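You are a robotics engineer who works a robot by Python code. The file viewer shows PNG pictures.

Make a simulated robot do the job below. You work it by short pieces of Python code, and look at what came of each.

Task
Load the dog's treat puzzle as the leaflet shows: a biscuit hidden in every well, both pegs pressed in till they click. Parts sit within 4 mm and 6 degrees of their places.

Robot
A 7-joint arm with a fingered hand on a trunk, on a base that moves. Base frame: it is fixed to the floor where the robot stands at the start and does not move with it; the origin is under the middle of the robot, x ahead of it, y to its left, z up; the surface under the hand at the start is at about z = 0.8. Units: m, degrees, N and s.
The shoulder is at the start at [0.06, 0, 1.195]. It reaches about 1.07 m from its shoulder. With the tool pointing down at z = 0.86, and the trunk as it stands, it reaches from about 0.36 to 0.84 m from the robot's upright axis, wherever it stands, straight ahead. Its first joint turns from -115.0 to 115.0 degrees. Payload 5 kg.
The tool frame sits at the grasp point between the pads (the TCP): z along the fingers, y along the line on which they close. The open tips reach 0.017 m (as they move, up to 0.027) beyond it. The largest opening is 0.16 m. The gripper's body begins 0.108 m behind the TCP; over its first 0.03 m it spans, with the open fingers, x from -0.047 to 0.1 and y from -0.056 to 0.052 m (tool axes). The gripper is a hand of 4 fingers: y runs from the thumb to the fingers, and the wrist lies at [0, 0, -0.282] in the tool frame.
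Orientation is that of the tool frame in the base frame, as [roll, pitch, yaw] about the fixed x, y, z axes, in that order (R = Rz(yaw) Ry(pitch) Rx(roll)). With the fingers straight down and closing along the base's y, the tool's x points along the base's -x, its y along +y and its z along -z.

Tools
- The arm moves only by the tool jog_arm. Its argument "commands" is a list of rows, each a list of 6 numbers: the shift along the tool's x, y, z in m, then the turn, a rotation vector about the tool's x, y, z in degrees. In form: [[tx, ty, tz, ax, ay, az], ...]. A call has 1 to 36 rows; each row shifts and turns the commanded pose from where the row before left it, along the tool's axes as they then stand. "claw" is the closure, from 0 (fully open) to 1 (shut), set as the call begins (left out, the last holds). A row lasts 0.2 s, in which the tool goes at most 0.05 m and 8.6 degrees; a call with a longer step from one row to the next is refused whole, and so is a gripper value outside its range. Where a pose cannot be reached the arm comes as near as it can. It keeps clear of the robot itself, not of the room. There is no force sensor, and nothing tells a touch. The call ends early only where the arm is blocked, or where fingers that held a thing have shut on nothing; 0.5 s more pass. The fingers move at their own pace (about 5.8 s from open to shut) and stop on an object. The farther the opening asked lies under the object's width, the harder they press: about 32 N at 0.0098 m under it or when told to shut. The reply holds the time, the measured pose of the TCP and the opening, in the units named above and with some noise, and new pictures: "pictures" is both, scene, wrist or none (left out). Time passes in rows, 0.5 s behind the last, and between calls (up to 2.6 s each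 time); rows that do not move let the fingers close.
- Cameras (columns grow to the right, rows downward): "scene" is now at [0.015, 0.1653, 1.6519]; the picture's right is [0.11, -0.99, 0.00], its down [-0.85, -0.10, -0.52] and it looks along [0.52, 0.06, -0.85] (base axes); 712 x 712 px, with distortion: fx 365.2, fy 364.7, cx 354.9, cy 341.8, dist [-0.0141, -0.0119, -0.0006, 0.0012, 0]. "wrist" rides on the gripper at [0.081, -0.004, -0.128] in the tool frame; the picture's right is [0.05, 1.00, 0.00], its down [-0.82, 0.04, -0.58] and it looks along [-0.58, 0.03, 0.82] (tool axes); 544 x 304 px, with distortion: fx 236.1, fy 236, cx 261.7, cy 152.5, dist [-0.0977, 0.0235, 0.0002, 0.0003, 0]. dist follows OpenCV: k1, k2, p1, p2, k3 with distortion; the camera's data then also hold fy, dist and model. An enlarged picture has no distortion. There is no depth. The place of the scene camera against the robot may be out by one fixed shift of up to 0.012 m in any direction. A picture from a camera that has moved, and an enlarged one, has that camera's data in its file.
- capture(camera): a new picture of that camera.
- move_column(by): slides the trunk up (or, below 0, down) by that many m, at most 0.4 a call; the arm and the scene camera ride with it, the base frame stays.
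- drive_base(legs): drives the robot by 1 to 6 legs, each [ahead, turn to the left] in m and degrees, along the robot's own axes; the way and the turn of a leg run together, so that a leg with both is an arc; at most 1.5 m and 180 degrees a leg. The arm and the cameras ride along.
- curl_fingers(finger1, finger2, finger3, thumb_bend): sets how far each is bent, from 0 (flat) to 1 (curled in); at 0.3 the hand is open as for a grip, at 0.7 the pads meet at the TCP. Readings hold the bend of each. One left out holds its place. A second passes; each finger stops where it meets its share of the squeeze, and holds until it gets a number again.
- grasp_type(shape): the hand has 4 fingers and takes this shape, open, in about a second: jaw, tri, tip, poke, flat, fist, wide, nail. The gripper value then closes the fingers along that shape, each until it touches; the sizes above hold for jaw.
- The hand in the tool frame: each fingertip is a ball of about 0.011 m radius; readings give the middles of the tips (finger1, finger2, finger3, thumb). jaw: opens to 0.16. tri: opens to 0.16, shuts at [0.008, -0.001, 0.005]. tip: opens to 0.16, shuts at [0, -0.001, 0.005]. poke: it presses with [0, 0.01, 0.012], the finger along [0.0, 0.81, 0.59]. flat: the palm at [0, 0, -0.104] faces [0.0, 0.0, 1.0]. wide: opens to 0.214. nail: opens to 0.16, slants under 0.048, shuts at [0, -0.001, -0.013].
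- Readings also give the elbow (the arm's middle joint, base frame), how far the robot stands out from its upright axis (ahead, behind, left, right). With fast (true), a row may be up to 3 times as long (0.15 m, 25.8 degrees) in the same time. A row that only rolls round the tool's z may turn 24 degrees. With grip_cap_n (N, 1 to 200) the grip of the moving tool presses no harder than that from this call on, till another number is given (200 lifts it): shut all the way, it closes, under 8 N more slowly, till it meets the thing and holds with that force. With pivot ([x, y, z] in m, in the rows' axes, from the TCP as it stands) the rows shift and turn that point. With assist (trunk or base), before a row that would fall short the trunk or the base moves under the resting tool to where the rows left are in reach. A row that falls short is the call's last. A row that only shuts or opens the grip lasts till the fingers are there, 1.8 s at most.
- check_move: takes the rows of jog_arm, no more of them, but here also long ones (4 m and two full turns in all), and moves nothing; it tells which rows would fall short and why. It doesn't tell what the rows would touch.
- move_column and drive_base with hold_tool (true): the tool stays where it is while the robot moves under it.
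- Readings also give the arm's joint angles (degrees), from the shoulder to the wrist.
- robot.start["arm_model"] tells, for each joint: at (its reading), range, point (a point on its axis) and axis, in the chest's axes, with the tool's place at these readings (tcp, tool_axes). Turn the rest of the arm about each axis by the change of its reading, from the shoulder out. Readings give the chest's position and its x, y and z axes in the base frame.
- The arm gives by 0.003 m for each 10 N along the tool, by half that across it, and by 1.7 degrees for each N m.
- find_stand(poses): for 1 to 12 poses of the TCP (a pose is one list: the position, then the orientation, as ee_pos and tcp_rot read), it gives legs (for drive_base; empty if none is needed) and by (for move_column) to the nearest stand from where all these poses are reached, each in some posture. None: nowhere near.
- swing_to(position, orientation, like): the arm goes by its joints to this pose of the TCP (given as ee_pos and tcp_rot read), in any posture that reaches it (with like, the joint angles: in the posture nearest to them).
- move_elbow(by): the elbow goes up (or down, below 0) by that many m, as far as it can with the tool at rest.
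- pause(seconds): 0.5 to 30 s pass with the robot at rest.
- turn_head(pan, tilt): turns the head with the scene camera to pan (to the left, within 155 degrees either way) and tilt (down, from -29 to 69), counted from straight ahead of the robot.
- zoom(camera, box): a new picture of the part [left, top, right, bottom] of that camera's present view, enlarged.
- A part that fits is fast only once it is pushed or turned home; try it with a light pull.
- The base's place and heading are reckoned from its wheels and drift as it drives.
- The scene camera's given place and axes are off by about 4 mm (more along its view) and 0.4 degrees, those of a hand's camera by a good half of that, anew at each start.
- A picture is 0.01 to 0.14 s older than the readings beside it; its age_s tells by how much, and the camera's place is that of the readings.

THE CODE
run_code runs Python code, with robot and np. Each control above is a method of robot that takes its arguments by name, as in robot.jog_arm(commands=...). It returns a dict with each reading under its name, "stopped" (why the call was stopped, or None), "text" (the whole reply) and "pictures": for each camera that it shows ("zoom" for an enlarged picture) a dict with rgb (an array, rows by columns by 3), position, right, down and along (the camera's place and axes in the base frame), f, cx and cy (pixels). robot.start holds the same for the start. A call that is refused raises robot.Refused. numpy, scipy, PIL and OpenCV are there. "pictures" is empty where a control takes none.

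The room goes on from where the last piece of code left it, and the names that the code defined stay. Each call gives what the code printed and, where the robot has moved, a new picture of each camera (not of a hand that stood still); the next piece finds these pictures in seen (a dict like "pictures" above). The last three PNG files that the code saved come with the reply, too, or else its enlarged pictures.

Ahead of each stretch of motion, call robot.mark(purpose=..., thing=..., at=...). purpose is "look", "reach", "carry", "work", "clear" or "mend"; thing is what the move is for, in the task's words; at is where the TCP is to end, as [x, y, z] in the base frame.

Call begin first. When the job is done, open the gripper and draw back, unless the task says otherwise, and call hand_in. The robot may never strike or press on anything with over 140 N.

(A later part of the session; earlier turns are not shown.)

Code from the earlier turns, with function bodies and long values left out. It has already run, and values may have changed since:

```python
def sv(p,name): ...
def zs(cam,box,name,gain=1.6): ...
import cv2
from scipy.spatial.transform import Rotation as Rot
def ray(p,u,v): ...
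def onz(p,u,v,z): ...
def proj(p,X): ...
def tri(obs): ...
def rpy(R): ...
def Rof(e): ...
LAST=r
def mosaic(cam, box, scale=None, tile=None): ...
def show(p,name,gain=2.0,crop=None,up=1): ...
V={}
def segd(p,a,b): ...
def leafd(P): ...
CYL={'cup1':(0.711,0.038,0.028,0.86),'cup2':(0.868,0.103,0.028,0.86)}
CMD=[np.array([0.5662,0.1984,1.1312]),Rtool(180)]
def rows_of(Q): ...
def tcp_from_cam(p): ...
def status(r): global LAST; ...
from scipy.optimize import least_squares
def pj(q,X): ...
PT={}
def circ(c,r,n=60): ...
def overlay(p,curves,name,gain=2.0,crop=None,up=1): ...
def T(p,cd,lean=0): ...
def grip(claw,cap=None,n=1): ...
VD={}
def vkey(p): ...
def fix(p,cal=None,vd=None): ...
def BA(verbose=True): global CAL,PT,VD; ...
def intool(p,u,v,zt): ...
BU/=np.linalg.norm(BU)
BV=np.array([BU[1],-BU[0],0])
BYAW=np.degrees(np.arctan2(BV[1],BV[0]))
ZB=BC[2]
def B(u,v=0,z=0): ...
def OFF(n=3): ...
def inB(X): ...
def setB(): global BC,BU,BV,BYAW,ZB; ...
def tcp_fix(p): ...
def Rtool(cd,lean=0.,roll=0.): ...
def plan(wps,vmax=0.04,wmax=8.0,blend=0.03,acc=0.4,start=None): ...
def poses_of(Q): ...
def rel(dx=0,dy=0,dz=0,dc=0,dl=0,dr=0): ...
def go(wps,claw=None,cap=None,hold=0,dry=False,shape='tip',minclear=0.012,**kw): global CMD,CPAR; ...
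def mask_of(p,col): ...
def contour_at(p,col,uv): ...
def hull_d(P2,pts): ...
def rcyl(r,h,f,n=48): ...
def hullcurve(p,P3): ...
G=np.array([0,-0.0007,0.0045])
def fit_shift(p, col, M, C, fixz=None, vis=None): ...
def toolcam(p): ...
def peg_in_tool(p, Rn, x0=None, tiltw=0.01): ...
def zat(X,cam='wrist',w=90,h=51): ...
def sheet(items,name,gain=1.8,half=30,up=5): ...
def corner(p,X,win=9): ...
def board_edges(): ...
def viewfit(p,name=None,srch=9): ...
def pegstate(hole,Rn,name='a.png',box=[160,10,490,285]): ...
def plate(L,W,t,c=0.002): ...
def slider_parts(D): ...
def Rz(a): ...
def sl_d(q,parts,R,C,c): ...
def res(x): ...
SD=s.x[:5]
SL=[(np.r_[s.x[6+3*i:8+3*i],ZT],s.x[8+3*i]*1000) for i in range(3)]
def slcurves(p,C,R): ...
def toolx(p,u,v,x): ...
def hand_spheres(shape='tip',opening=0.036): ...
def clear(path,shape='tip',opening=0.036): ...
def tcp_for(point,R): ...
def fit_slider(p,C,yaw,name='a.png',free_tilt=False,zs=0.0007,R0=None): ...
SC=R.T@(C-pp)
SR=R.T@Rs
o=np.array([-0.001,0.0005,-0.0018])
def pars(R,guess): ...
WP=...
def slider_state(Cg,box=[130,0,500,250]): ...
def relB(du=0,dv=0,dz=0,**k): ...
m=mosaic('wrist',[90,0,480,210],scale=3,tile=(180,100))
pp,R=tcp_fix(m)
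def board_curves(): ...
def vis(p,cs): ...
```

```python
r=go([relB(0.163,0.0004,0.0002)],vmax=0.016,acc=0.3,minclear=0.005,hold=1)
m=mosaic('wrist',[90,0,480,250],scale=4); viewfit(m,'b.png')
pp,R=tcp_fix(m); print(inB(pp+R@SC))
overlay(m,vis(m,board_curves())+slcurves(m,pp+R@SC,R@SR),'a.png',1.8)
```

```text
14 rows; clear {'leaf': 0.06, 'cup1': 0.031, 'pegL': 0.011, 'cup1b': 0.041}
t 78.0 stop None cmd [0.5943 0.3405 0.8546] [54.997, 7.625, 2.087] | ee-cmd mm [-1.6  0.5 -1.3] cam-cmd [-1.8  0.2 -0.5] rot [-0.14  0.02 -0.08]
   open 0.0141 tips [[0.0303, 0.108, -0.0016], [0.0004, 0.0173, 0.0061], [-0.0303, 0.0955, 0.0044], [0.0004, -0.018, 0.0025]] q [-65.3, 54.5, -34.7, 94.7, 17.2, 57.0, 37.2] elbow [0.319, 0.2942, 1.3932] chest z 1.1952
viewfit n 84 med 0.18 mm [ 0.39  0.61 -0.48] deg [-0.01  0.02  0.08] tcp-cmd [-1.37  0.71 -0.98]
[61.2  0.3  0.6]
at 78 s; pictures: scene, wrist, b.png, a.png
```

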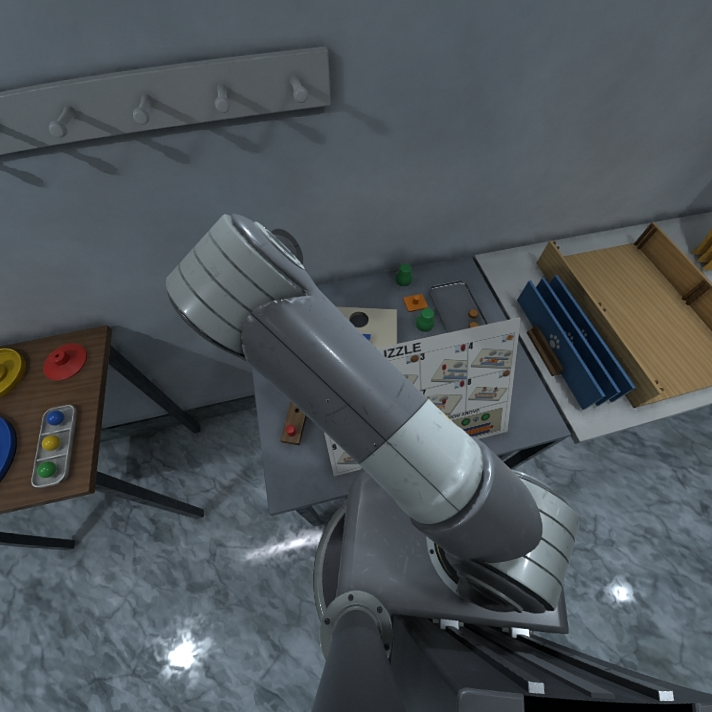

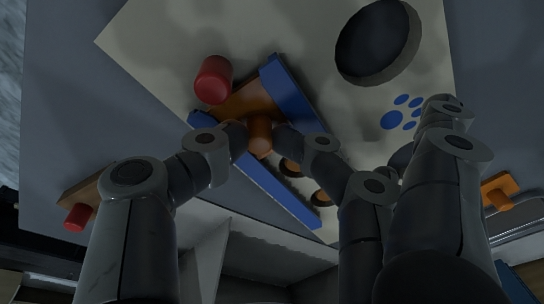

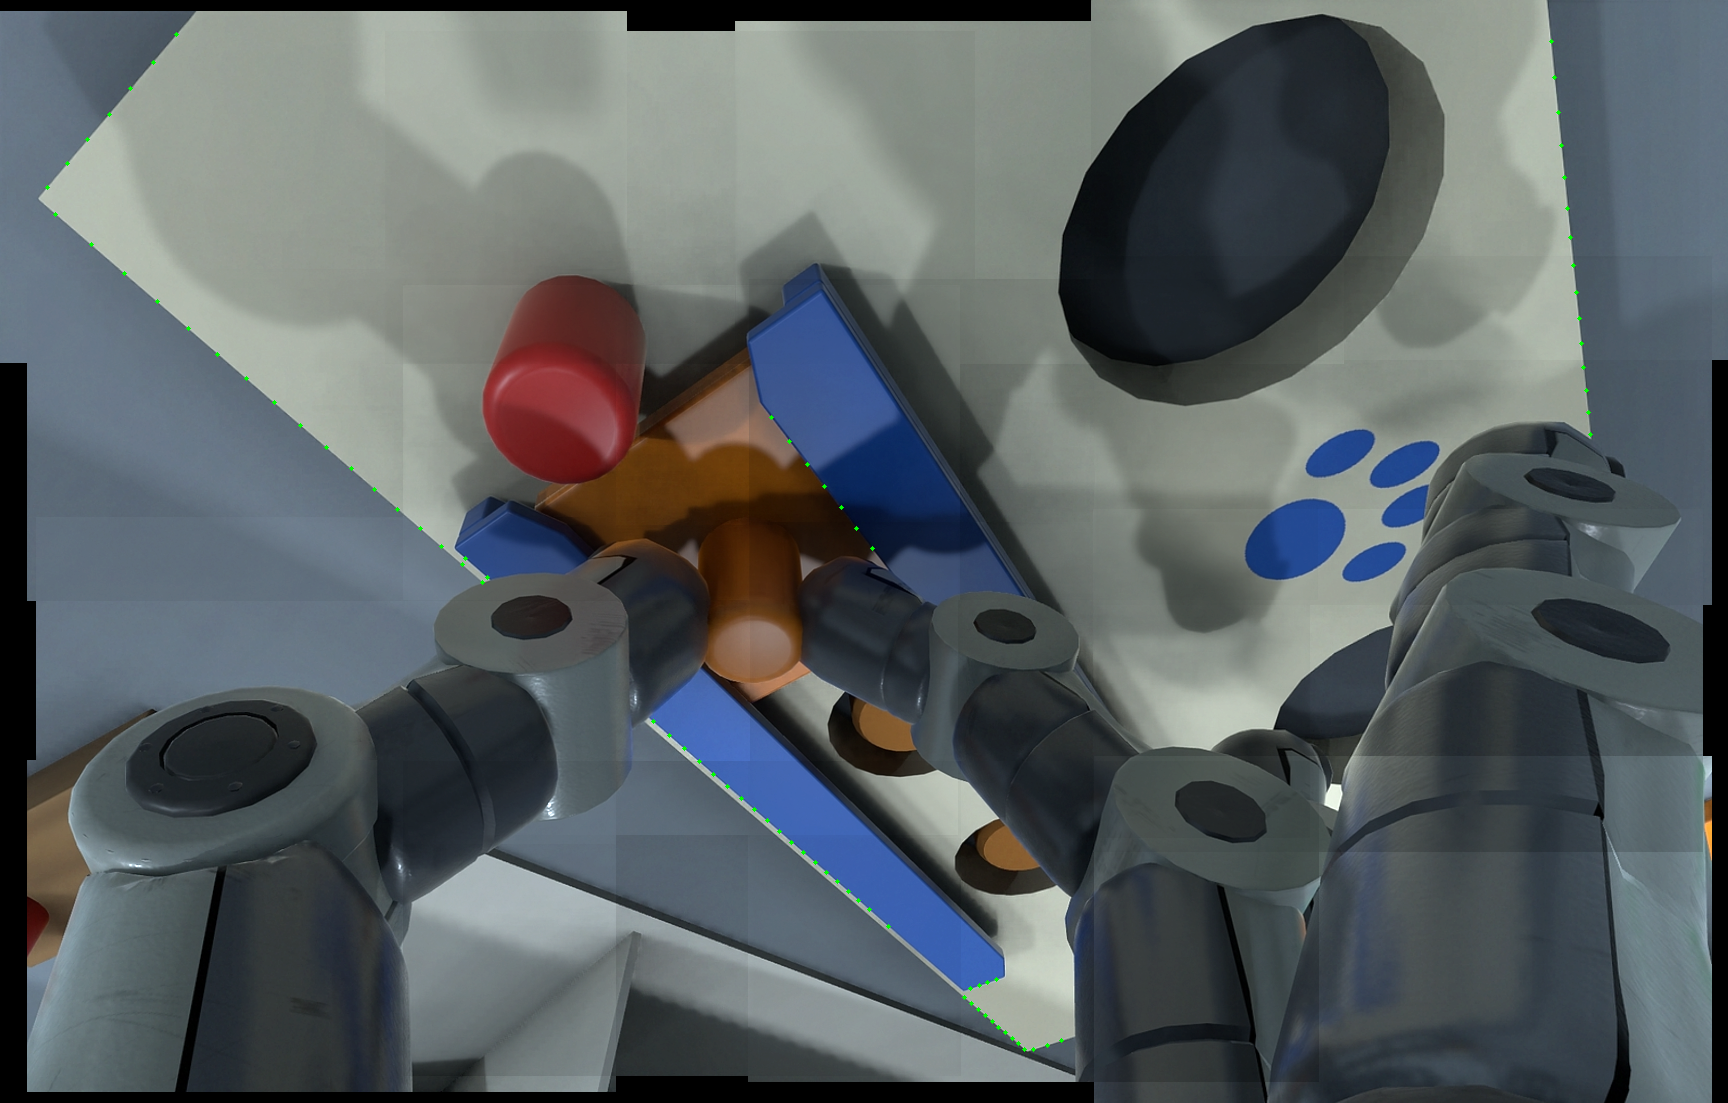

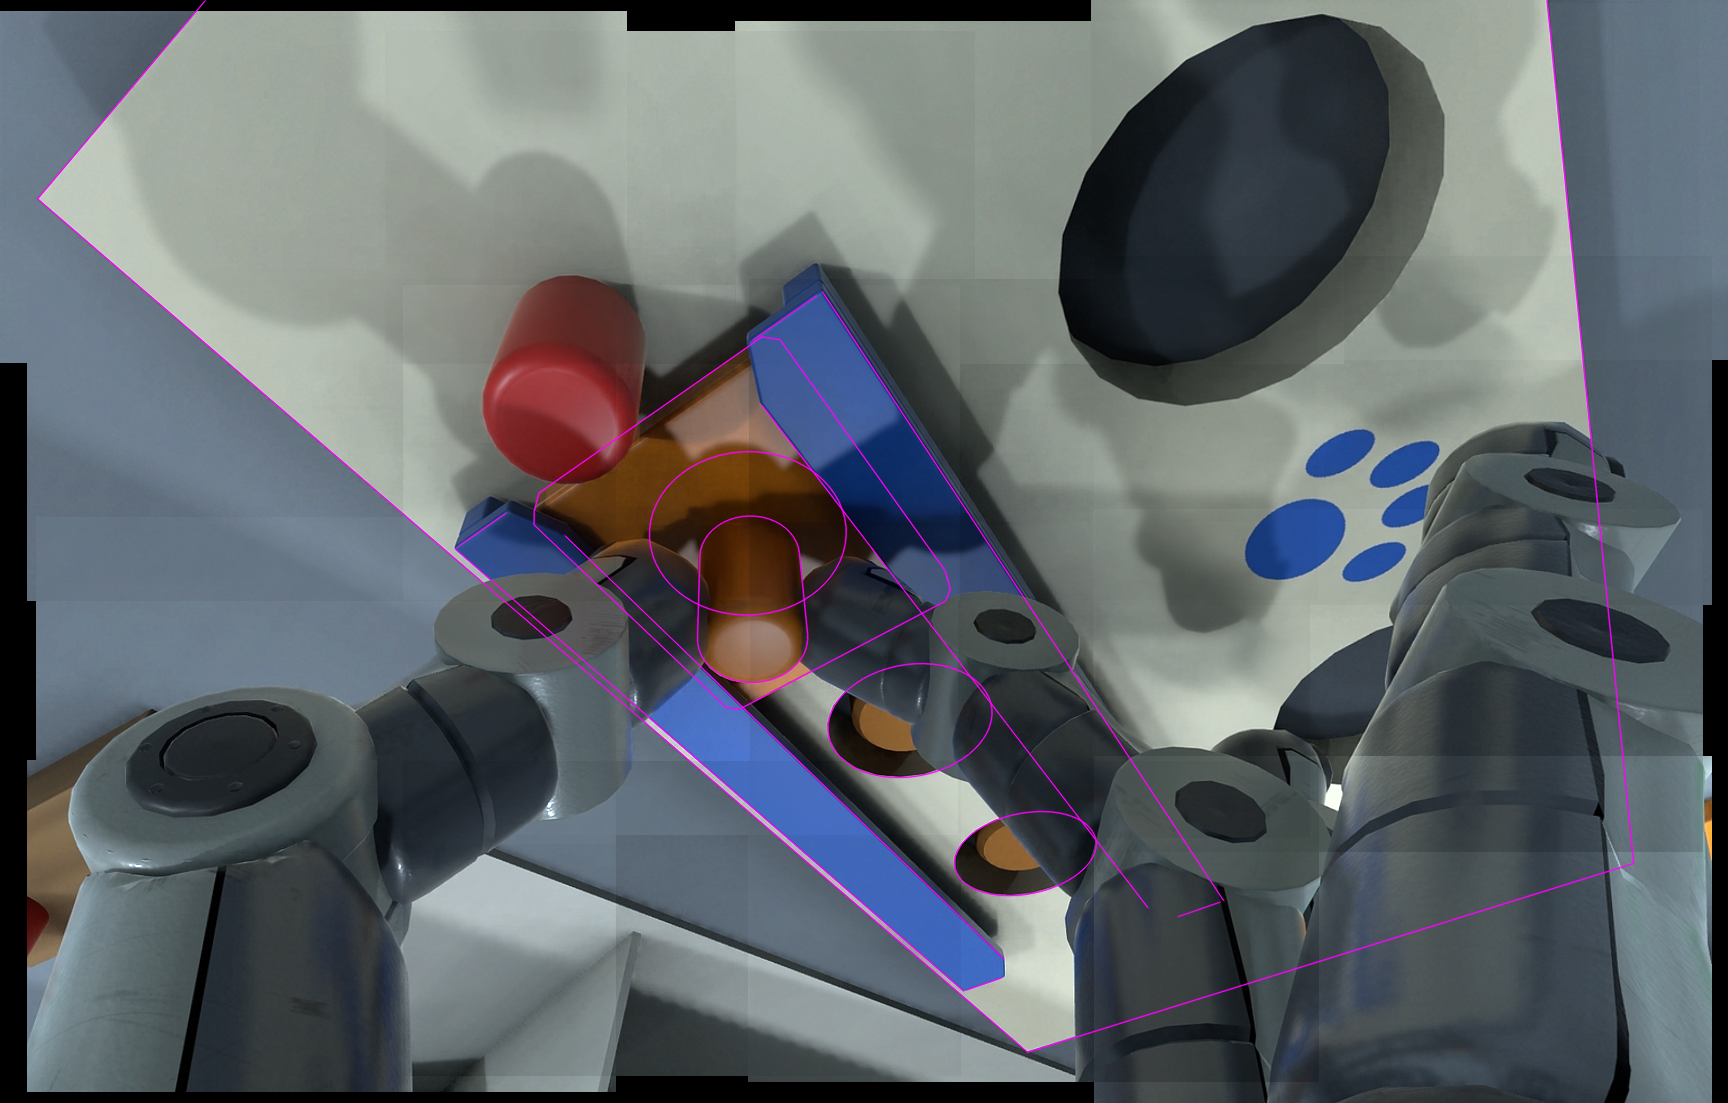

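```python
V['w14']=m
Hh=cv2.getPerspectiveTransform(np.float32([(246,548),(571,472),(555,636),(245,697)]),np.float32([(165.3,130),(-165.3,130),(-165.3,-46),(165.3,-46)]))
print(cv2.perspectiveTransform(np.float32([[(346,634),(405,620),(463,606),(302,645),(506,595),(348,559),(467,530)]]),Hh))
q=fix(m); P=np.array([inB(onz(q,*uv,ZB)) for uv in[(1322,14),(1380,26),(1424,63),(1445,122),(1441,190),(1316,356),(1250,392),(1186,405),(1130,398),(1089,374),(1059,292),(1062,236),(1126,114),(1256,27)]])[:,:2]
s=least_squares(lambda x:np.linalg.norm(P-x[:2],axis=1)-x[2],[61,90,27]); print('big well',s.x,np.abs(s.fun).max())
IGN=set()
for i in(4,5): CYL['bis%d'%i]=(*PT['bis%d'%i][:2],0.0123,0.817)
for cd in(-25,-15,-5,5,15,25,35,45):
    for ln,ro in((8,2),(8,5)):
        R=Rtool(cd,ln,ro); Ri=Rtool(cd+93.5-19.7,ln,ro); print(cd,ln,ro,clear([(tcp_for(SL[1][0]+[0,0,0.024+dz],R),R) for dz in(0,0.03,0.06)]),'| ins',clear([(tcp_for(B(-0.129,0,0.024),Ri),Ri)]))
for cd in(20,35,50,65):
    R=Rtool(cd,4,3); Ri=Rtool(cd+93.5-111.6,4,3); print(cd,clear([(tcp_for(SL[2][0]+[0,0,0.024+dz],R),R) for dz in(0,0.03,0.06)]),'| ins',clear([(tcp_for(B(-0.129,0,0.024),Ri),Ri)]))
```

```text
[[[  53.8361    5.3284]
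  [  -8.8599    7.3807]
  [ -68.713     9.6111]
  [ 101.8036    3.0925]
  [-111.9458   11.9243]
  [  54.5979   91.1269]
  [ -67.3804   93.5117]]]
big well [61.5255 90.0993 26.9999] 0.7035603950196396
-25 8 2 {'leaf': -0.016, 'cup1': 0.025, 'cup1b': 0.021, 'board': 0.032} | ins {'leaf': 0.055, 'cup1': 0.013, 'cup1b': 0.027, 'board': 0.01}
-25 8 5 {'leaf': -0.016, 'cup1': 0.025, 'cup1b': 0.021, 'board': 0.03} | ins {'leaf': 0.054, 'cup1': 0.019, 'cup1b': 0.032, 'board': 0.009}
-15 8 2 {'leaf': -0.014, 'cup1': 0.034, 'cup1b': 0.029, 'board': 0.029} | ins {'leaf': 0.048, 'cup1': 0.011, 'cup1b': 0.025, 'board': 0.01}
-15 8 5 {'leaf': -0.013, 'cup1': 0.034, 'cup1b': 0.029, 'board': 0.027} | ins {'leaf': 0.047, 'cup1': 0.015, 'cup1b': 0.03, 'board': 0.009}
-5 8 2 {'leaf': -0.008, 'cup1': 0.042, 'cup1b': 0.036, 'bis5': 0.036, 'board': 0.027} | ins {'leaf': 0.042, 'cup1': 0.018, 'cup1b': 0.028, 'board': 0.01}
-5 8 5 {'leaf': -0.006, 'cup1': 0.043, 'cup1b': 0.036, 'bis5': 0.037, 'board': 0.025} | ins {'leaf': 0.04, 'cup1': 0.021, 'cup1b': 0.032, 'board': 0.009}
5 8 2 {'leaf': 0.01, 'cup1b': 0.043, 'bis5': 0.02, 'board': 0.026} | ins {'leaf': 0.036, 'cup1': 0.033, 'cup1b': 0.036, 'board': 0.01}
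5 8 5 {'leaf': 0.012, 'cup1b': 0.043, 'bis5': 0.022, 'board': 0.024} | ins {'leaf': 0.035, 'cup1': 0.035, 'cup1b': 0.039, 'board': 0.009}
15 8 2 {'leaf': 0.027, 'cup1': 0.049, 'cup1b': 0.042, 'bis4': 0.042, 'bis5': 0.011, 'board': 0.026} | ins {'leaf': 0.032, 'cup1b': 0.048, 'board': 0.01}
15 8 5 {'leaf': 0.028, 'cup1': 0.048, 'cup1b': 0.042, 'bis4': 0.045, 'bis5': 0.015, 'board': 0.024} | ins {'leaf': 0.03, 'board': 0.009}
25 8 2 {'leaf': 0.043, 'cup1': 0.041, 'cup1b': 0.036, 'bis4': 0.032, 'bis5': 0.015, 'board': 0.028} | ins {'leaf': 0.029, 'board': 0.01}
25 8 5 {'leaf': 0.045, 'cup1': 0.04, 'cup1b': 0.036, 'bis4': 0.036, 'bis5': 0.019, 'board': 0.026} | ins {'leaf': 0.025, 'board': 0.009}
35 8 2 {'leaf': 0.049, 'cup1': 0.032, 'cup1b': 0.028, 'bis4': 0.032, 'bis5': 0.025, 'board': 0.031} | ins {'leaf': 0.027, 'board': 0.01}
35 8 5 {'leaf': 0.048, 'cup1': 0.032, 'cup1b': 0.029, 'bis4': 0.037, 'bis5': 0.029, 'board': 0.029} | ins {'leaf': 0.023, 'board': 0.009}
45 8 2 {'leaf': 0.041, 'cup1': 0.024, 'cup1b': 0.02, 'bis4': 0.043, 'bis5': 0.018, 'board': 0.035} | ins {'leaf': 0.026, 'board': 0.01}
45 8 5 {'leaf': 0.04, 'cup1': 0.022, 'cup1b': 0.021, 'bis4': 0.047, 'bis5': 0.023, 'board': 0.034} | ins {'leaf': 0.022, 'board': 0.009}
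20 {'leaf': 0.187, 'wall': 0.044, 'cup1b': 0.045, 'bis4': 0.043, 'board': 0.02} | ins {'leaf': 0.02, 'cup1': 0.044, 'cup1b': 0.042, 'board': 0.01}
35 {'leaf': 0.194, 'wall': 0.049, 'cup1': 0.046, 'cup1b': 0.037, 'board': 0.014} | ins {'leaf': 0.046, 'cup1': 0.017, 'cup1b': 0.025, 'board': 0.01}
50 {'leaf': 0.186, 'cup1': 0.035, 'cup2': 0.043, 'cup1b': 0.027, 'cup2b': 0.04, 'board': 0.013} | ins {'leaf': 0.061, 'cup1': 0.007, 'cup1b': 0.021, 'board': 0.01}
65 {'leaf': 0.178, 'wall': 0.04, 'cup1': 0.022, 'cup2': 0.02, 'cup1b': 0.017, 'cup2b': 0.017, 'board': 0.02} | ins {'leaf': 0.053, 'cup1': 0.016, 'cup1b': 0.029, 'board': 0.01}
at 78 s; pictures: none, as the robot has not moved
```

```python
robot.mark(purpose='clear',thing='slider',at=[float(v) for v in CMD[0]+[0,0,0.045]])
r=grip(0.815,cap=200)
IGN={'board','pegL'}
Rg=Rtool(65,6,0.5); o=np.array([-0.001,0.0005,-0.0016]); g=tcp_for(SL[2][0]+[0,0,0.024],Rg)-o; print(g)
robot.mark(purpose='reach',thing='slider',at=[float(v) for v in g])
r=go([rel(dz=0.045),(0.70,0.19,0.905,60,7,1),(g[0],g[1],0.895,65,6,0.5),(g[0],g[1],0.858,65,6,0.5)],blend=0.02,acc=0.3)
z=mosaic('wrist',[170,30,350,170],scale=4)
C,yw,_=fit_slider(z,*SL[2]); pp,R=tcp_fix(z); d=C+[0,0,0.024]-(pp+R@G); print(d)
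```

```text
t 79.5 stop None cmd [0.5943 0.3405 0.8546] [54.997, 7.625, 2.087] | ee-cmd mm [-0.5  0.1  1.4] cam-cmd [-0.4  0.4  0.3] rot [ 0.08 -0.1  -0.12]
   open 0.0324 tips [[0.0303, 0.1221, -0.0123], [0.0005, 0.0254, 0.0064], [-0.0301, 0.121, -0.0107], [0.0006, -0.0291, 0.0036]] q [-65.2, 54.4, -34.8, 94.7, 17.1, 57.1, 37.1] elbow [0.3238, 0.2924, 1.3929] chest z 1.1952
[0.7852 0.0677 0.831 ]
14 rows; clear {'leaf': 0.111, 'wall': 0.038, 'cup1': 0.027, 'cup2': 0.024, 'cup1b': 0.029, 'cup2b': 0.026}
t 82.7 stop None cmd [0.7852 0.0677 0.858 ] [65.0, 6.0, 0.5] | ee-cmd mm [ 0.1  0.1 -2.6] cam-cmd [ 0.1  1.1 -2.1] rot [-0.17 -0.06 -0.15]
   open 0.0288 tips [[0.0303, 0.1221, -0.0123], [0.0005, 0.0254, 0.0064], [-0.0306, 0.1252, -0.0152], [0.0004, -0.0272, 0.005]] q [-28.8, 59.3, -31.8, 81.0, 12.4, 59.5, 0.2] elbow [0.4773, 0.1507, 1.3658] chest z 1.1959
slider [0.781  0.0689 0.8011] yaw 111.23 tilt [-0. -0.] inl 0.82
[-0.0034  0.0003 -0.0264]
at 83 s; pictures: scene, wrist, a.png
```

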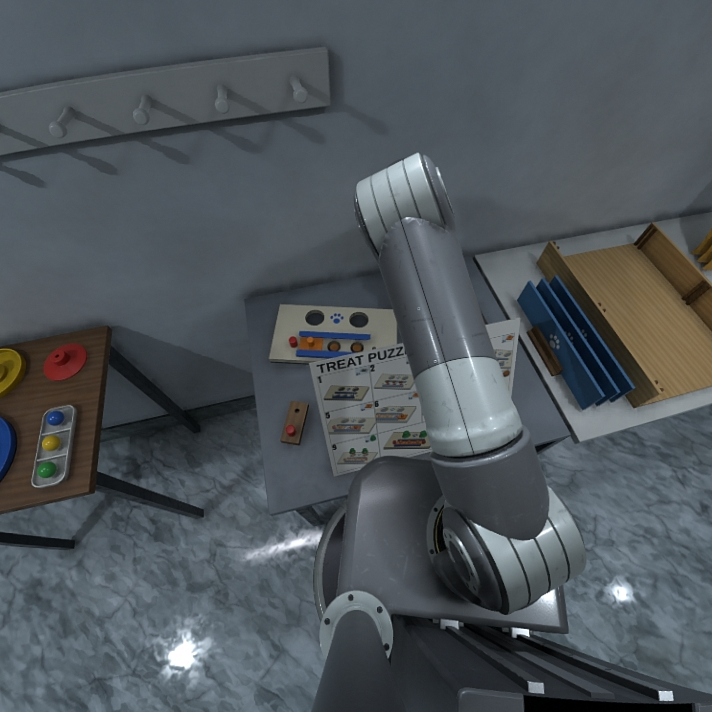

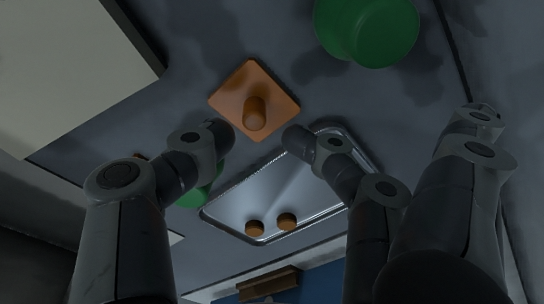

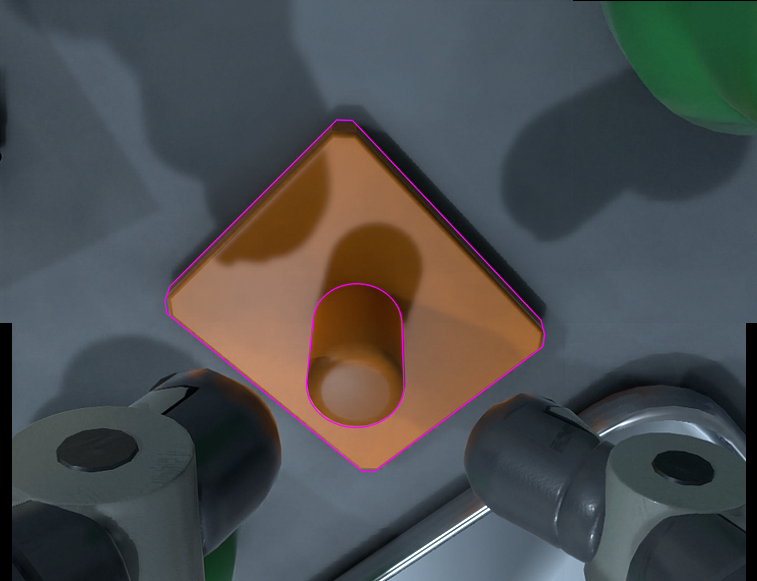

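```python
V['w15c']=mosaic('wrist',[300,0,436,76],scale=4)
SL[2]=(C,yw)
r=go([rel(d[0],d[1],-0.008),rel(*d)],vmax=0.012,blend=0.004,hold=1)
z=mosaic('wrist',[170,40,350,180],scale=4)
C,yw,_=fit_slider(z,*SL[2]); pp,R=tcp_fix(z); d=C+[0,0,0.024]-(pp+R@G); print(d,R.T@d)
```

```text
5 rows; clear {'leaf': 0.177, 'wall': 0.039, 'cup1': 0.022, 'cup2': 0.019, 'cup1b': 0.017, 'cup2b': 0.016}
t 84.3 stop None cmd [0.7817 0.068  0.8316] [65.0, 6.0, 0.5] | ee-cmd mm [-0.4  1.2 -3.2] cam-cmd [-0.2 -0.1 -1.5] rot [-0.1   0.   -0.13]
   open 0.0288 tips [[0.0303, 0.1221, -0.0123], [0.0005, 0.0254, 0.0064], [-0.0306, 0.1252, -0.0152], [0.0004, -0.0272, 0.005]] q [-28.3, 61.3, -30.6, 81.3, 14.1, 56.6, 0.8] elbow [0.4811, 0.1538, 1.3526] chest z 1.1958
slider [0.7808 0.0671 0.7991] yaw 111.21 tilt [-2.3 -0. ] inl 0.54
[ 0.     -0.0006 -0.0025] [-0.0003  0.0002  0.0025]
at 84 s; pictures: scene, wrist, a.png
```

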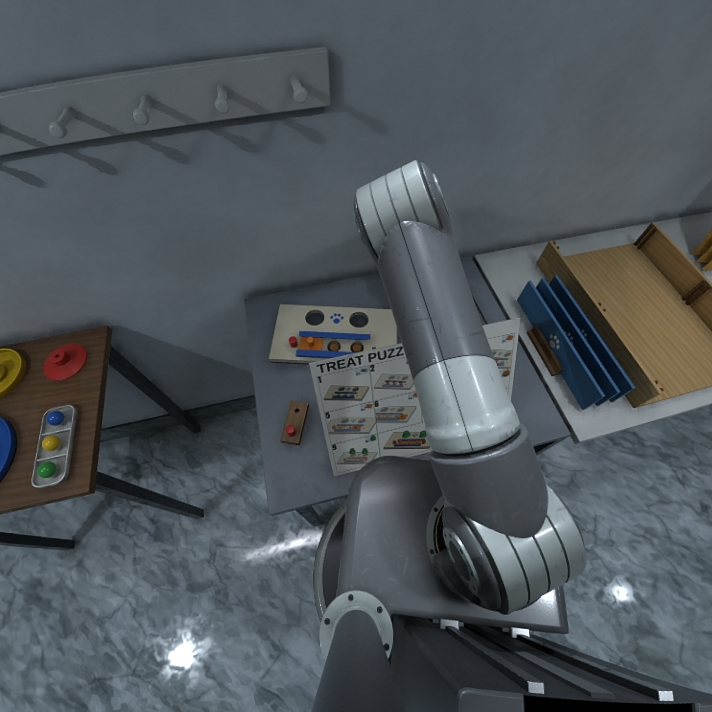

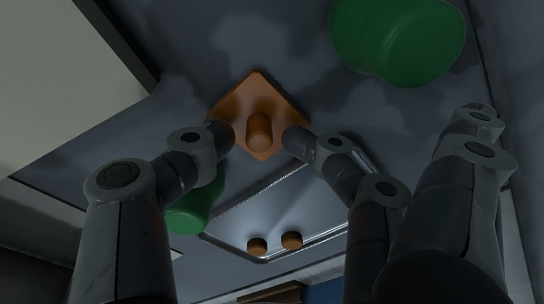

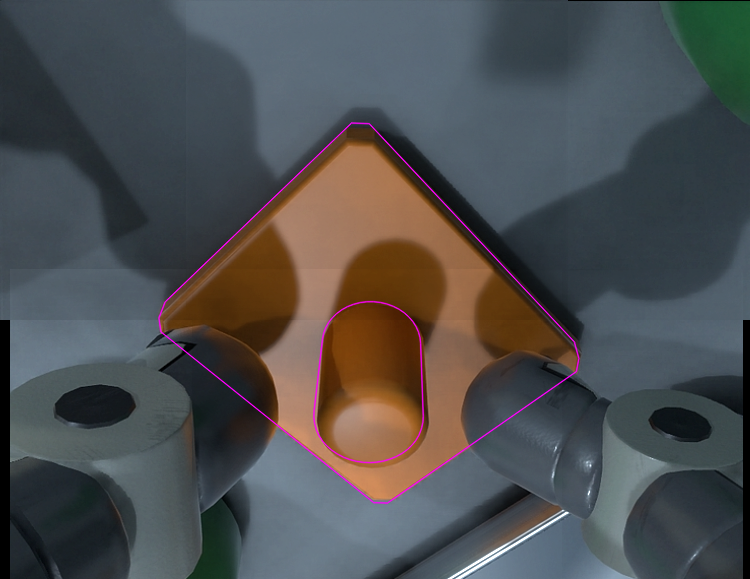

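```python
def mask_of(p,col):
    im=cv2.GaussianBlur(p['rgb'].astype(np.float32),(0,0),1.0); R_,G_,B_=im[...,0],im[...,1],im[...,2]
    if col=='red': return (R_>1.9*G_)&(R_>1.7*B_)&(R_>10)&(G_<1.6*B_+4)
    if col=='orange': return (R_>1.3*B_)&(R_>1.17*G_)&(R_>10)
    if col=='green': return (G_>1.45*R_)&(G_>1.12*B_)&(G_>8)
def not_finger(p,c):
    q=toolcam(p); ok=np.ones(len(c),bool); tp=LAST['fingertips']
    for t,rr,dv in((tp[1],0.012,[0,0.02,-0.02]),(tp[3],0.014,[0,-0.012,-0.023])):
        for s_,k in((0,1),(0.5,1.25),(1,1.5)):
            X=np.array(t)+s_*np.array(dv); X[0]=0; ok&=np.linalg.norm(c-pj(q,X),axis=1)>q['f']*(k*rr+0.001)/((X-q['position'])@q['along'])
    return ok
def fit_slider(p,C,yaw,name='a.png',free_tilt=False,zs=0.001):
    q=fix(p); c=contour_at(p,'orange',pj(q,C+[0,0,0.02])); parts=slider_parts(SD); H,W=p['rgb'].shape[:2]
    c=c[(c[:,0]>25)&(c[:,1]>25)&(c[:,0]<W-25)&(c[:,1]<H-25)]; c=c[not_finger(p,c)]; k=1.0*free_tilt
    def pose(x): return Rot.from_rotvec([k*x[4],k*x[5],0]).as_matrix()@Rz(yaw+np.degrees(x[3])),C+x[:3]
    f=lambda x: np.r_[sl_d(q,parts,*pose(x),c),x[2]/zs,x[4:6]/0.03]
    s=least_squares(f,np.zeros(6),loss='cauchy',f_scale=6,x_scale=[1e-3]*3+[0.02]*3); s=least_squares(f,s.x,loss='cauchy',x_scale=[1e-3]*3+[0.02]*3)
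    R,C2=pose(s.x); print('slider',C2,'yaw',round(yaw+np.degrees(s.x[3]),2),'tilt',np.round(np.degrees(s.x[4:]),2),'inl',round(float(np.mean(np.abs(s.fun)<1.5)),2))
    if name: overlay(p,slcurves(p,C2,R),name,1.6)
    return C2,yaw+np.degrees(s.x[3]),R
C,yw,_=fit_slider(z,*SL[2]); pp,R=tcp_fix(z); d=C+[0,0,0.024]-(pp+R@G); print(d,R.T@d)
```

```text
slider [0.7814 0.0685 0.8016] yaw 111.28 tilt [0. 0.] inl 0.82
[0.0007 0.0008 0.    ] [ 0.0009  0.0003 -0.0001]
at 84 s; pictures: a.png
```

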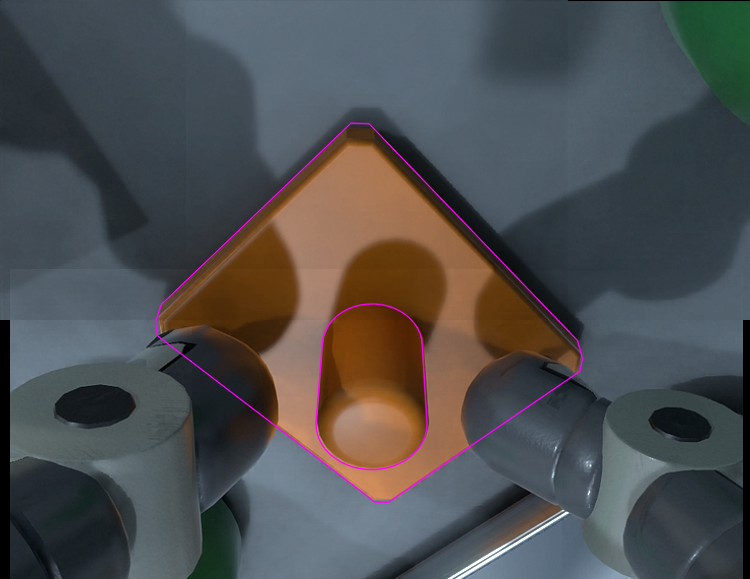

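```python
r=go([rel(0.0005,0.0007,0.0004)],claw=1,cap=20,hold=4)
z=mosaic('wrist',[170,40,350,180],scale=4)
C,yw,Rs=fit_slider(z,*SL[2],free_tilt=True); pp,R=tcp_fix(z); SC=R.T@(C-pp); SR=R.T@Rs; print(SC)
Ri=Rz(BYAW+90)@SR.T; pr=pars(Ri,[47,6,0]); o=np.array([-0.0012,0.0002,-0.0014]); g=B(-0.129,0,0.005)-Ri@SC-o; print(pr,g)
WP=[rel(dz=0.08),(0.70,0.125,0.91,56,pr[1],pr[2]),(g[0],g[1],0.89,*pr),(*g,*pr)]
Q=plan(WP,blend=0.02,acc=0.3); print(clear(poses_of(Q)))
for p,R in poses_of(Q): print(p+R@SC,inB(p+R@SC))
```

```text
1 rows; clear {'leaf': 0.178, 'wall': 0.04, 'cup1': 0.023, 'cup2': 0.019, 'cup1b': 0.018, 'cup2b': 0.016}
t 86.6 stop None cmd [0.7822 0.0687 0.832 ] [65.0, 6.0, 0.5] | ee-cmd mm [-0.6 -0.2 -1.9] cam-cmd [-1.3 -1.  -2.1] rot [-0.1  -0.06 -0.05]
   open 0.013 tips [[0.0297, 0.1017, 0.0011], [0.0001, 0.0168, 0.0057], [-0.0302, 0.0962, 0.0037], [-0.0005, -0.018, 0.0046]] q [-28.3, 61.2, -30.7, 81.3, 14.0, 56.6, 0.8] elbow [0.483, 0.153, 1.3559] chest z 1.1958
slider [0.7805 0.0675 0.8005] yaw 110.92 tilt [-0.75  0.4 ] inl 0.83
[ 0.0027 -0.0006  0.0292]
(np.float64(47.55840169575567), np.float64(5.211894116602512), np.float64(0.6377680248651435)) [0.6056 0.1498 0.8604]
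{'leaf': 0.058, 'wall': 0.04, 'cup1': 0.017, 'cup2': 0.02, 'cup1b': 0.022, 'cup2b': 0.018}
[0.7818 0.0685 0.8137] [-221.5  172.2  -10.9]
[0.7818 0.0685 0.8359] [-221.5  172.2   11.3]
[0.7814 0.0687 0.8691] [-221.3  171.8   44.5]
[0.7572 0.0855 0.882 ] [-203.1  148.7   57.5]
[0.7269 0.1064 0.8813] [-180.3  119.7   56.7]
[0.6955 0.1255 0.8794] [-159.3   89.6   54.8]
[0.6606 0.1355 0.8723] [-147.2   55.4   47.8]
[0.6292 0.1438 0.8656] [-137.    24.5   41.1]
[0.6079 0.1493 0.8555] [-130.1    3.7   31. ]
[0.6054 0.15   0.8393] [-129.3    1.2   14.7]
[0.6054 0.15   0.831 ] [-129.3    1.2    6.4]
at 87 s; pictures: scene, wrist, a.png
```

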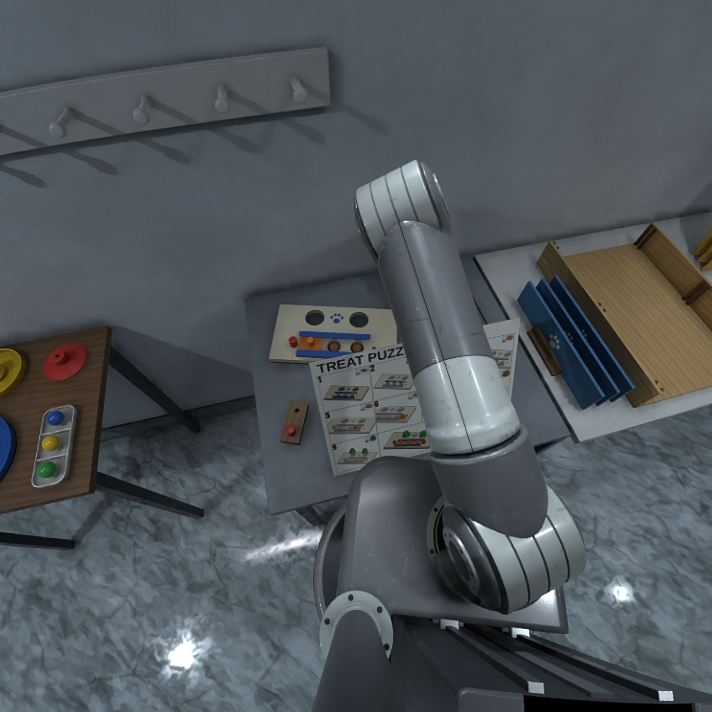

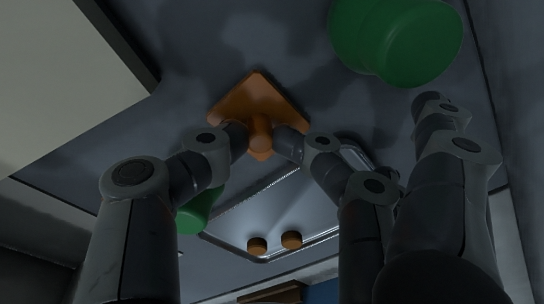

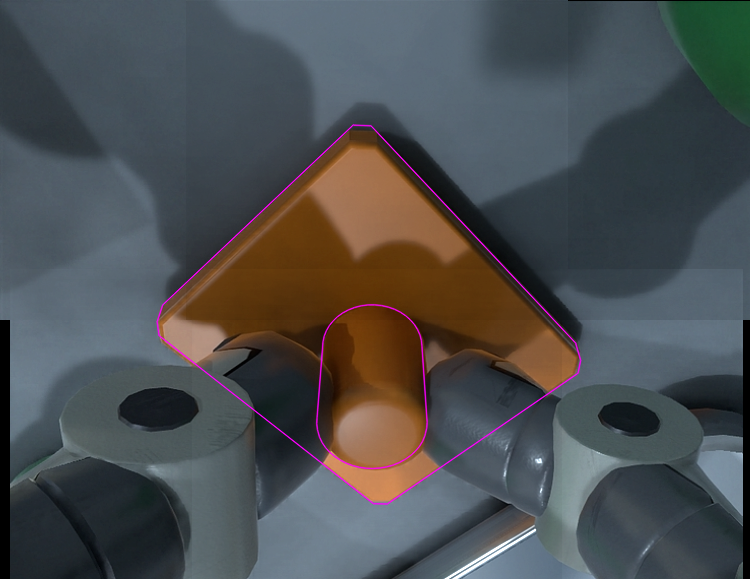

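```python
robot.mark(purpose='carry',thing='slider',at=[float(v) for v in g])
r=go(WP,blend=0.02,acc=0.3,hold=1)
_vf=viewfit
def slider_state(box=[60,0,480,230]):
    m=mosaic('wrist',box,scale=4); viewfit(m)
    z=mosaic('wrist',[150,20,370,190],scale=4); pp,R=tcp_fix(z)
    C,yw,Rs=fit_slider(z,pp+R@SC,BYAW-90,free_tilt=True,zs=0.002,name=None)
    cs=[inB(C+Rs@[sx*SD[0]/2,sy*SD[1]/2,0]) for sx in(-1,1) for sy in(1,-1)]
    print('in board',inB(C),'yaw err',round(yw-BYAW+90,2),'bottom corners',cs,'in tool',R.T@(C-pp))
    overlay(z,vis(z,board_curves())+slcurves(z,C,Rs),'a.png',1.8)
    return C,Rs,pp,R
C,Rs,pp,R=slider_state()
```

```text
11 rows; clear {'leaf': 0.058, 'wall': 0.04, 'cup1': 0.017, 'cup2': 0.02, 'cup1b': 0.022, 'cup2b': 0.018}
t 89.2 stop None cmd [0.6056 0.1498 0.8604] [47.558, 5.212, 0.638] | ee-cmd mm [-1.5  0.1 -2.3] cam-cmd [-1.5  0.9 -1.9] rot [-0.19  0.19  0.42]
   open 0.013 tips [[0.0304, 0.0967, 0.005], [0.0001, 0.0168, 0.0057], [-0.0299, 0.0945, 0.0044], [-0.0005, -0.018, 0.0046]] q [-49.4, 45.4, -34.9, 113.6, 25.0, 43.5, 21.9] elbow [0.3722, 0.214, 1.4438] chest z 1.1957
viewfit n 53 med 0.24 mm [ 1.38 -0.52 -0.41] deg [-0.13 -0.    0.05] tcp-cmd [-0.08  0.05 -2.12]
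slider [0.6059 0.1504 0.8301] yaw -86.15 tilt [0.72 0.39] inl 0.87
in board [-128.9    1.7    5.5] yaw err 0.31 bottom corners [array([-99.1,  27.3,   5.7]), array([-99.4, -24.2,   6. ]), array([-158.4,   27.6,    4.9]), array([-158.7,  -23.9,    5.3])] in tool [ 0.0034 -0.0004  0.028 ]
at 89 s; pictures: scene, wrist, a.png
```

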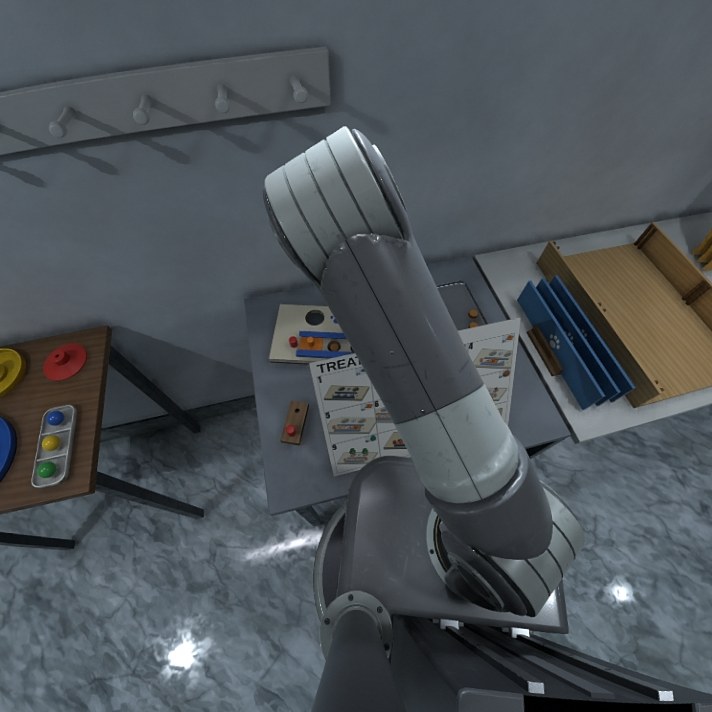

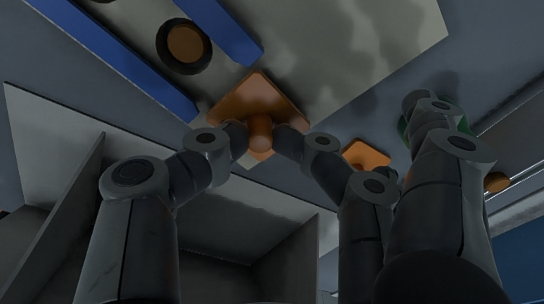

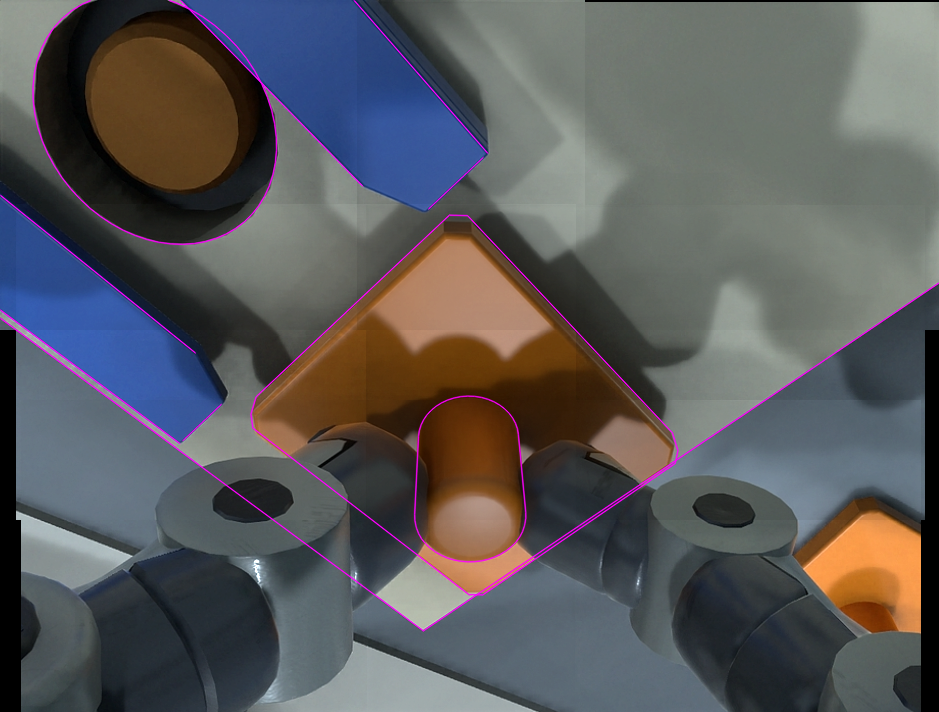

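```python
SC=(SC+R.T@(C-pp))/2; SR=R.T@Rs
robot.mark(purpose='work',thing='slider',at=[float(v) for v in relB(0.129,-0.0012,-0.0055)[:3]])
r=go([relB(0,-0.0012,-0.0058),relB(0.027,-0.0011,-0.0056)],vmax=0.005,blend=0.002,minclear=0.008)
def ov():
    m=mosaic('wrist',[110,0,400,200],scale=3,tile=(180,100)); pp,R=tcp_fix(m); print(inB(pp+R@SC))
    overlay(m,vis(m,board_curves())+slcurves(m,pp+R@SC,R@SR),'a.png',1.8)
ov()
```

```text
9 rows; clear {'leaf': 0.056, 'cup1': 0.013, 'cup1b': 0.027}
t 91.3 stop None cmd [0.6028 0.1767 0.8548] [47.558, 5.212, 0.638] | ee-cmd mm [-0.5 -0.7 -1.2] cam-cmd [-1.5 -0.7 -0.2] rot [-0.29  0.04  0.4 ]
   open 0.0131 tips [[0.0304, 0.0967, 0.005], [0.0001, 0.0168, 0.0057], [-0.0299, 0.0945, 0.0044], [-0.0005, -0.018, 0.0046]] q [-51.8, 46.6, -34.5, 112.1, 25.1, 44.1, 24.8] elbow [0.3684, 0.2286, 1.4375] chest z 1.1956
[-102.8   -1.1    1.2]
at 91 s; pictures: scene, wrist, a.png
```

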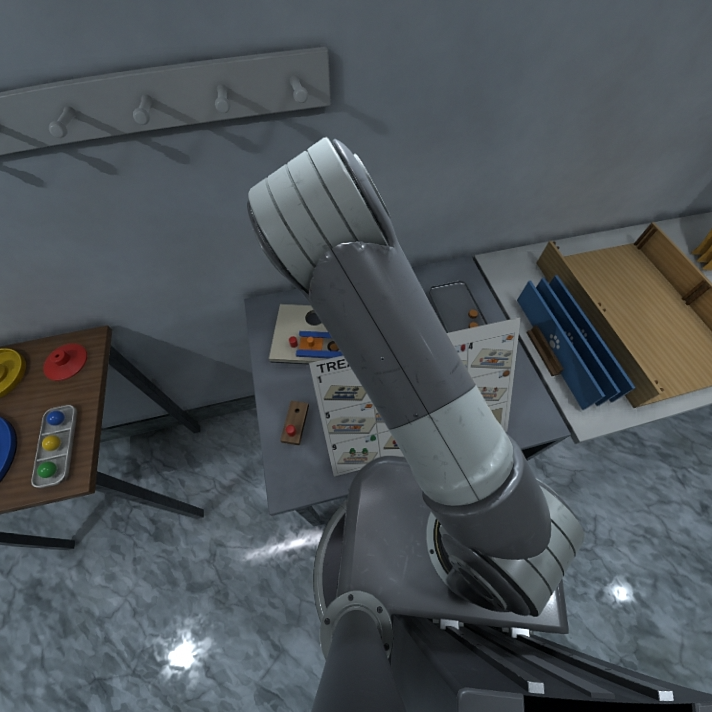

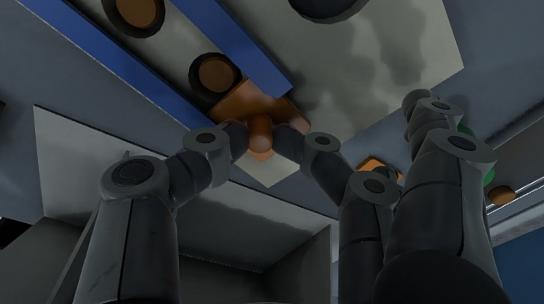

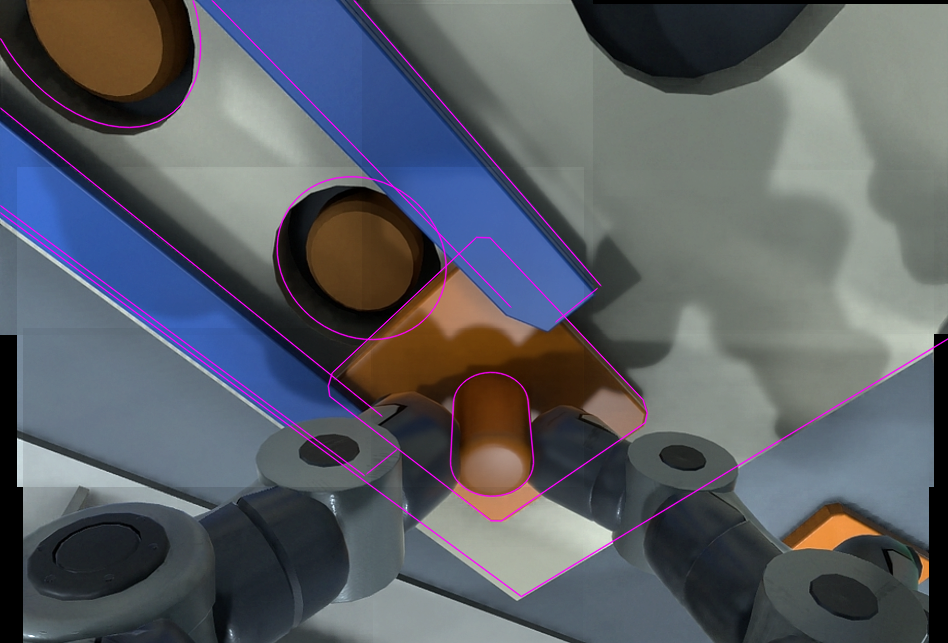

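```python
r=go([relB(0.1018,0.0004,0.0002)],vmax=0.016,acc=0.3,minclear=0.005,hold=1)
m=mosaic('wrist',[90,0,480,250],scale=4); viewfit(m,srch=14)
pp,R=tcp_fix(m); print(inB(pp+R@SC))
overlay(m,vis(m,board_curves())+slcurves(m,pp+R@SC,R@SR)+slcurves(m,B(0.061),Rz(BYAW+90)),'a.png',1.8,crop=[200,0,1300,900])
```

```text
10 rows; clear {'leaf': 0.064, 'cup1': 0.027, 'cup1b': 0.039}
t 93.6 stop None cmd [0.5969 0.2783 0.855 ] [47.558, 5.212, 0.638] | ee-cmd mm [-0.9  0.7 -1.9] cam-cmd [-2.4  0.7 -0.9] rot [-0.03  0.12 -0.23]
   open 0.0133 tips [[0.0304, 0.0967, 0.005], [0.0001, 0.0168, 0.0057], [-0.0299, 0.0945, 0.0044], [-0.0005, -0.018, 0.0046]] q [-60.7, 50.5, -35.0, 103.9, 24.2, 50.5, 34.5] elbow [0.3352, 0.267, 1.4174] chest z 1.196
viewfit n 80 med 0.09 mm [ 0.87 -0.82 -0.63] deg [ 0.02 -0.02  0.16] tcp-cmd [-1.25 -0.25 -1.53]
[-0.4 -0.5  0.1]
at 94 s; pictures: scene, wrist, a.png
```

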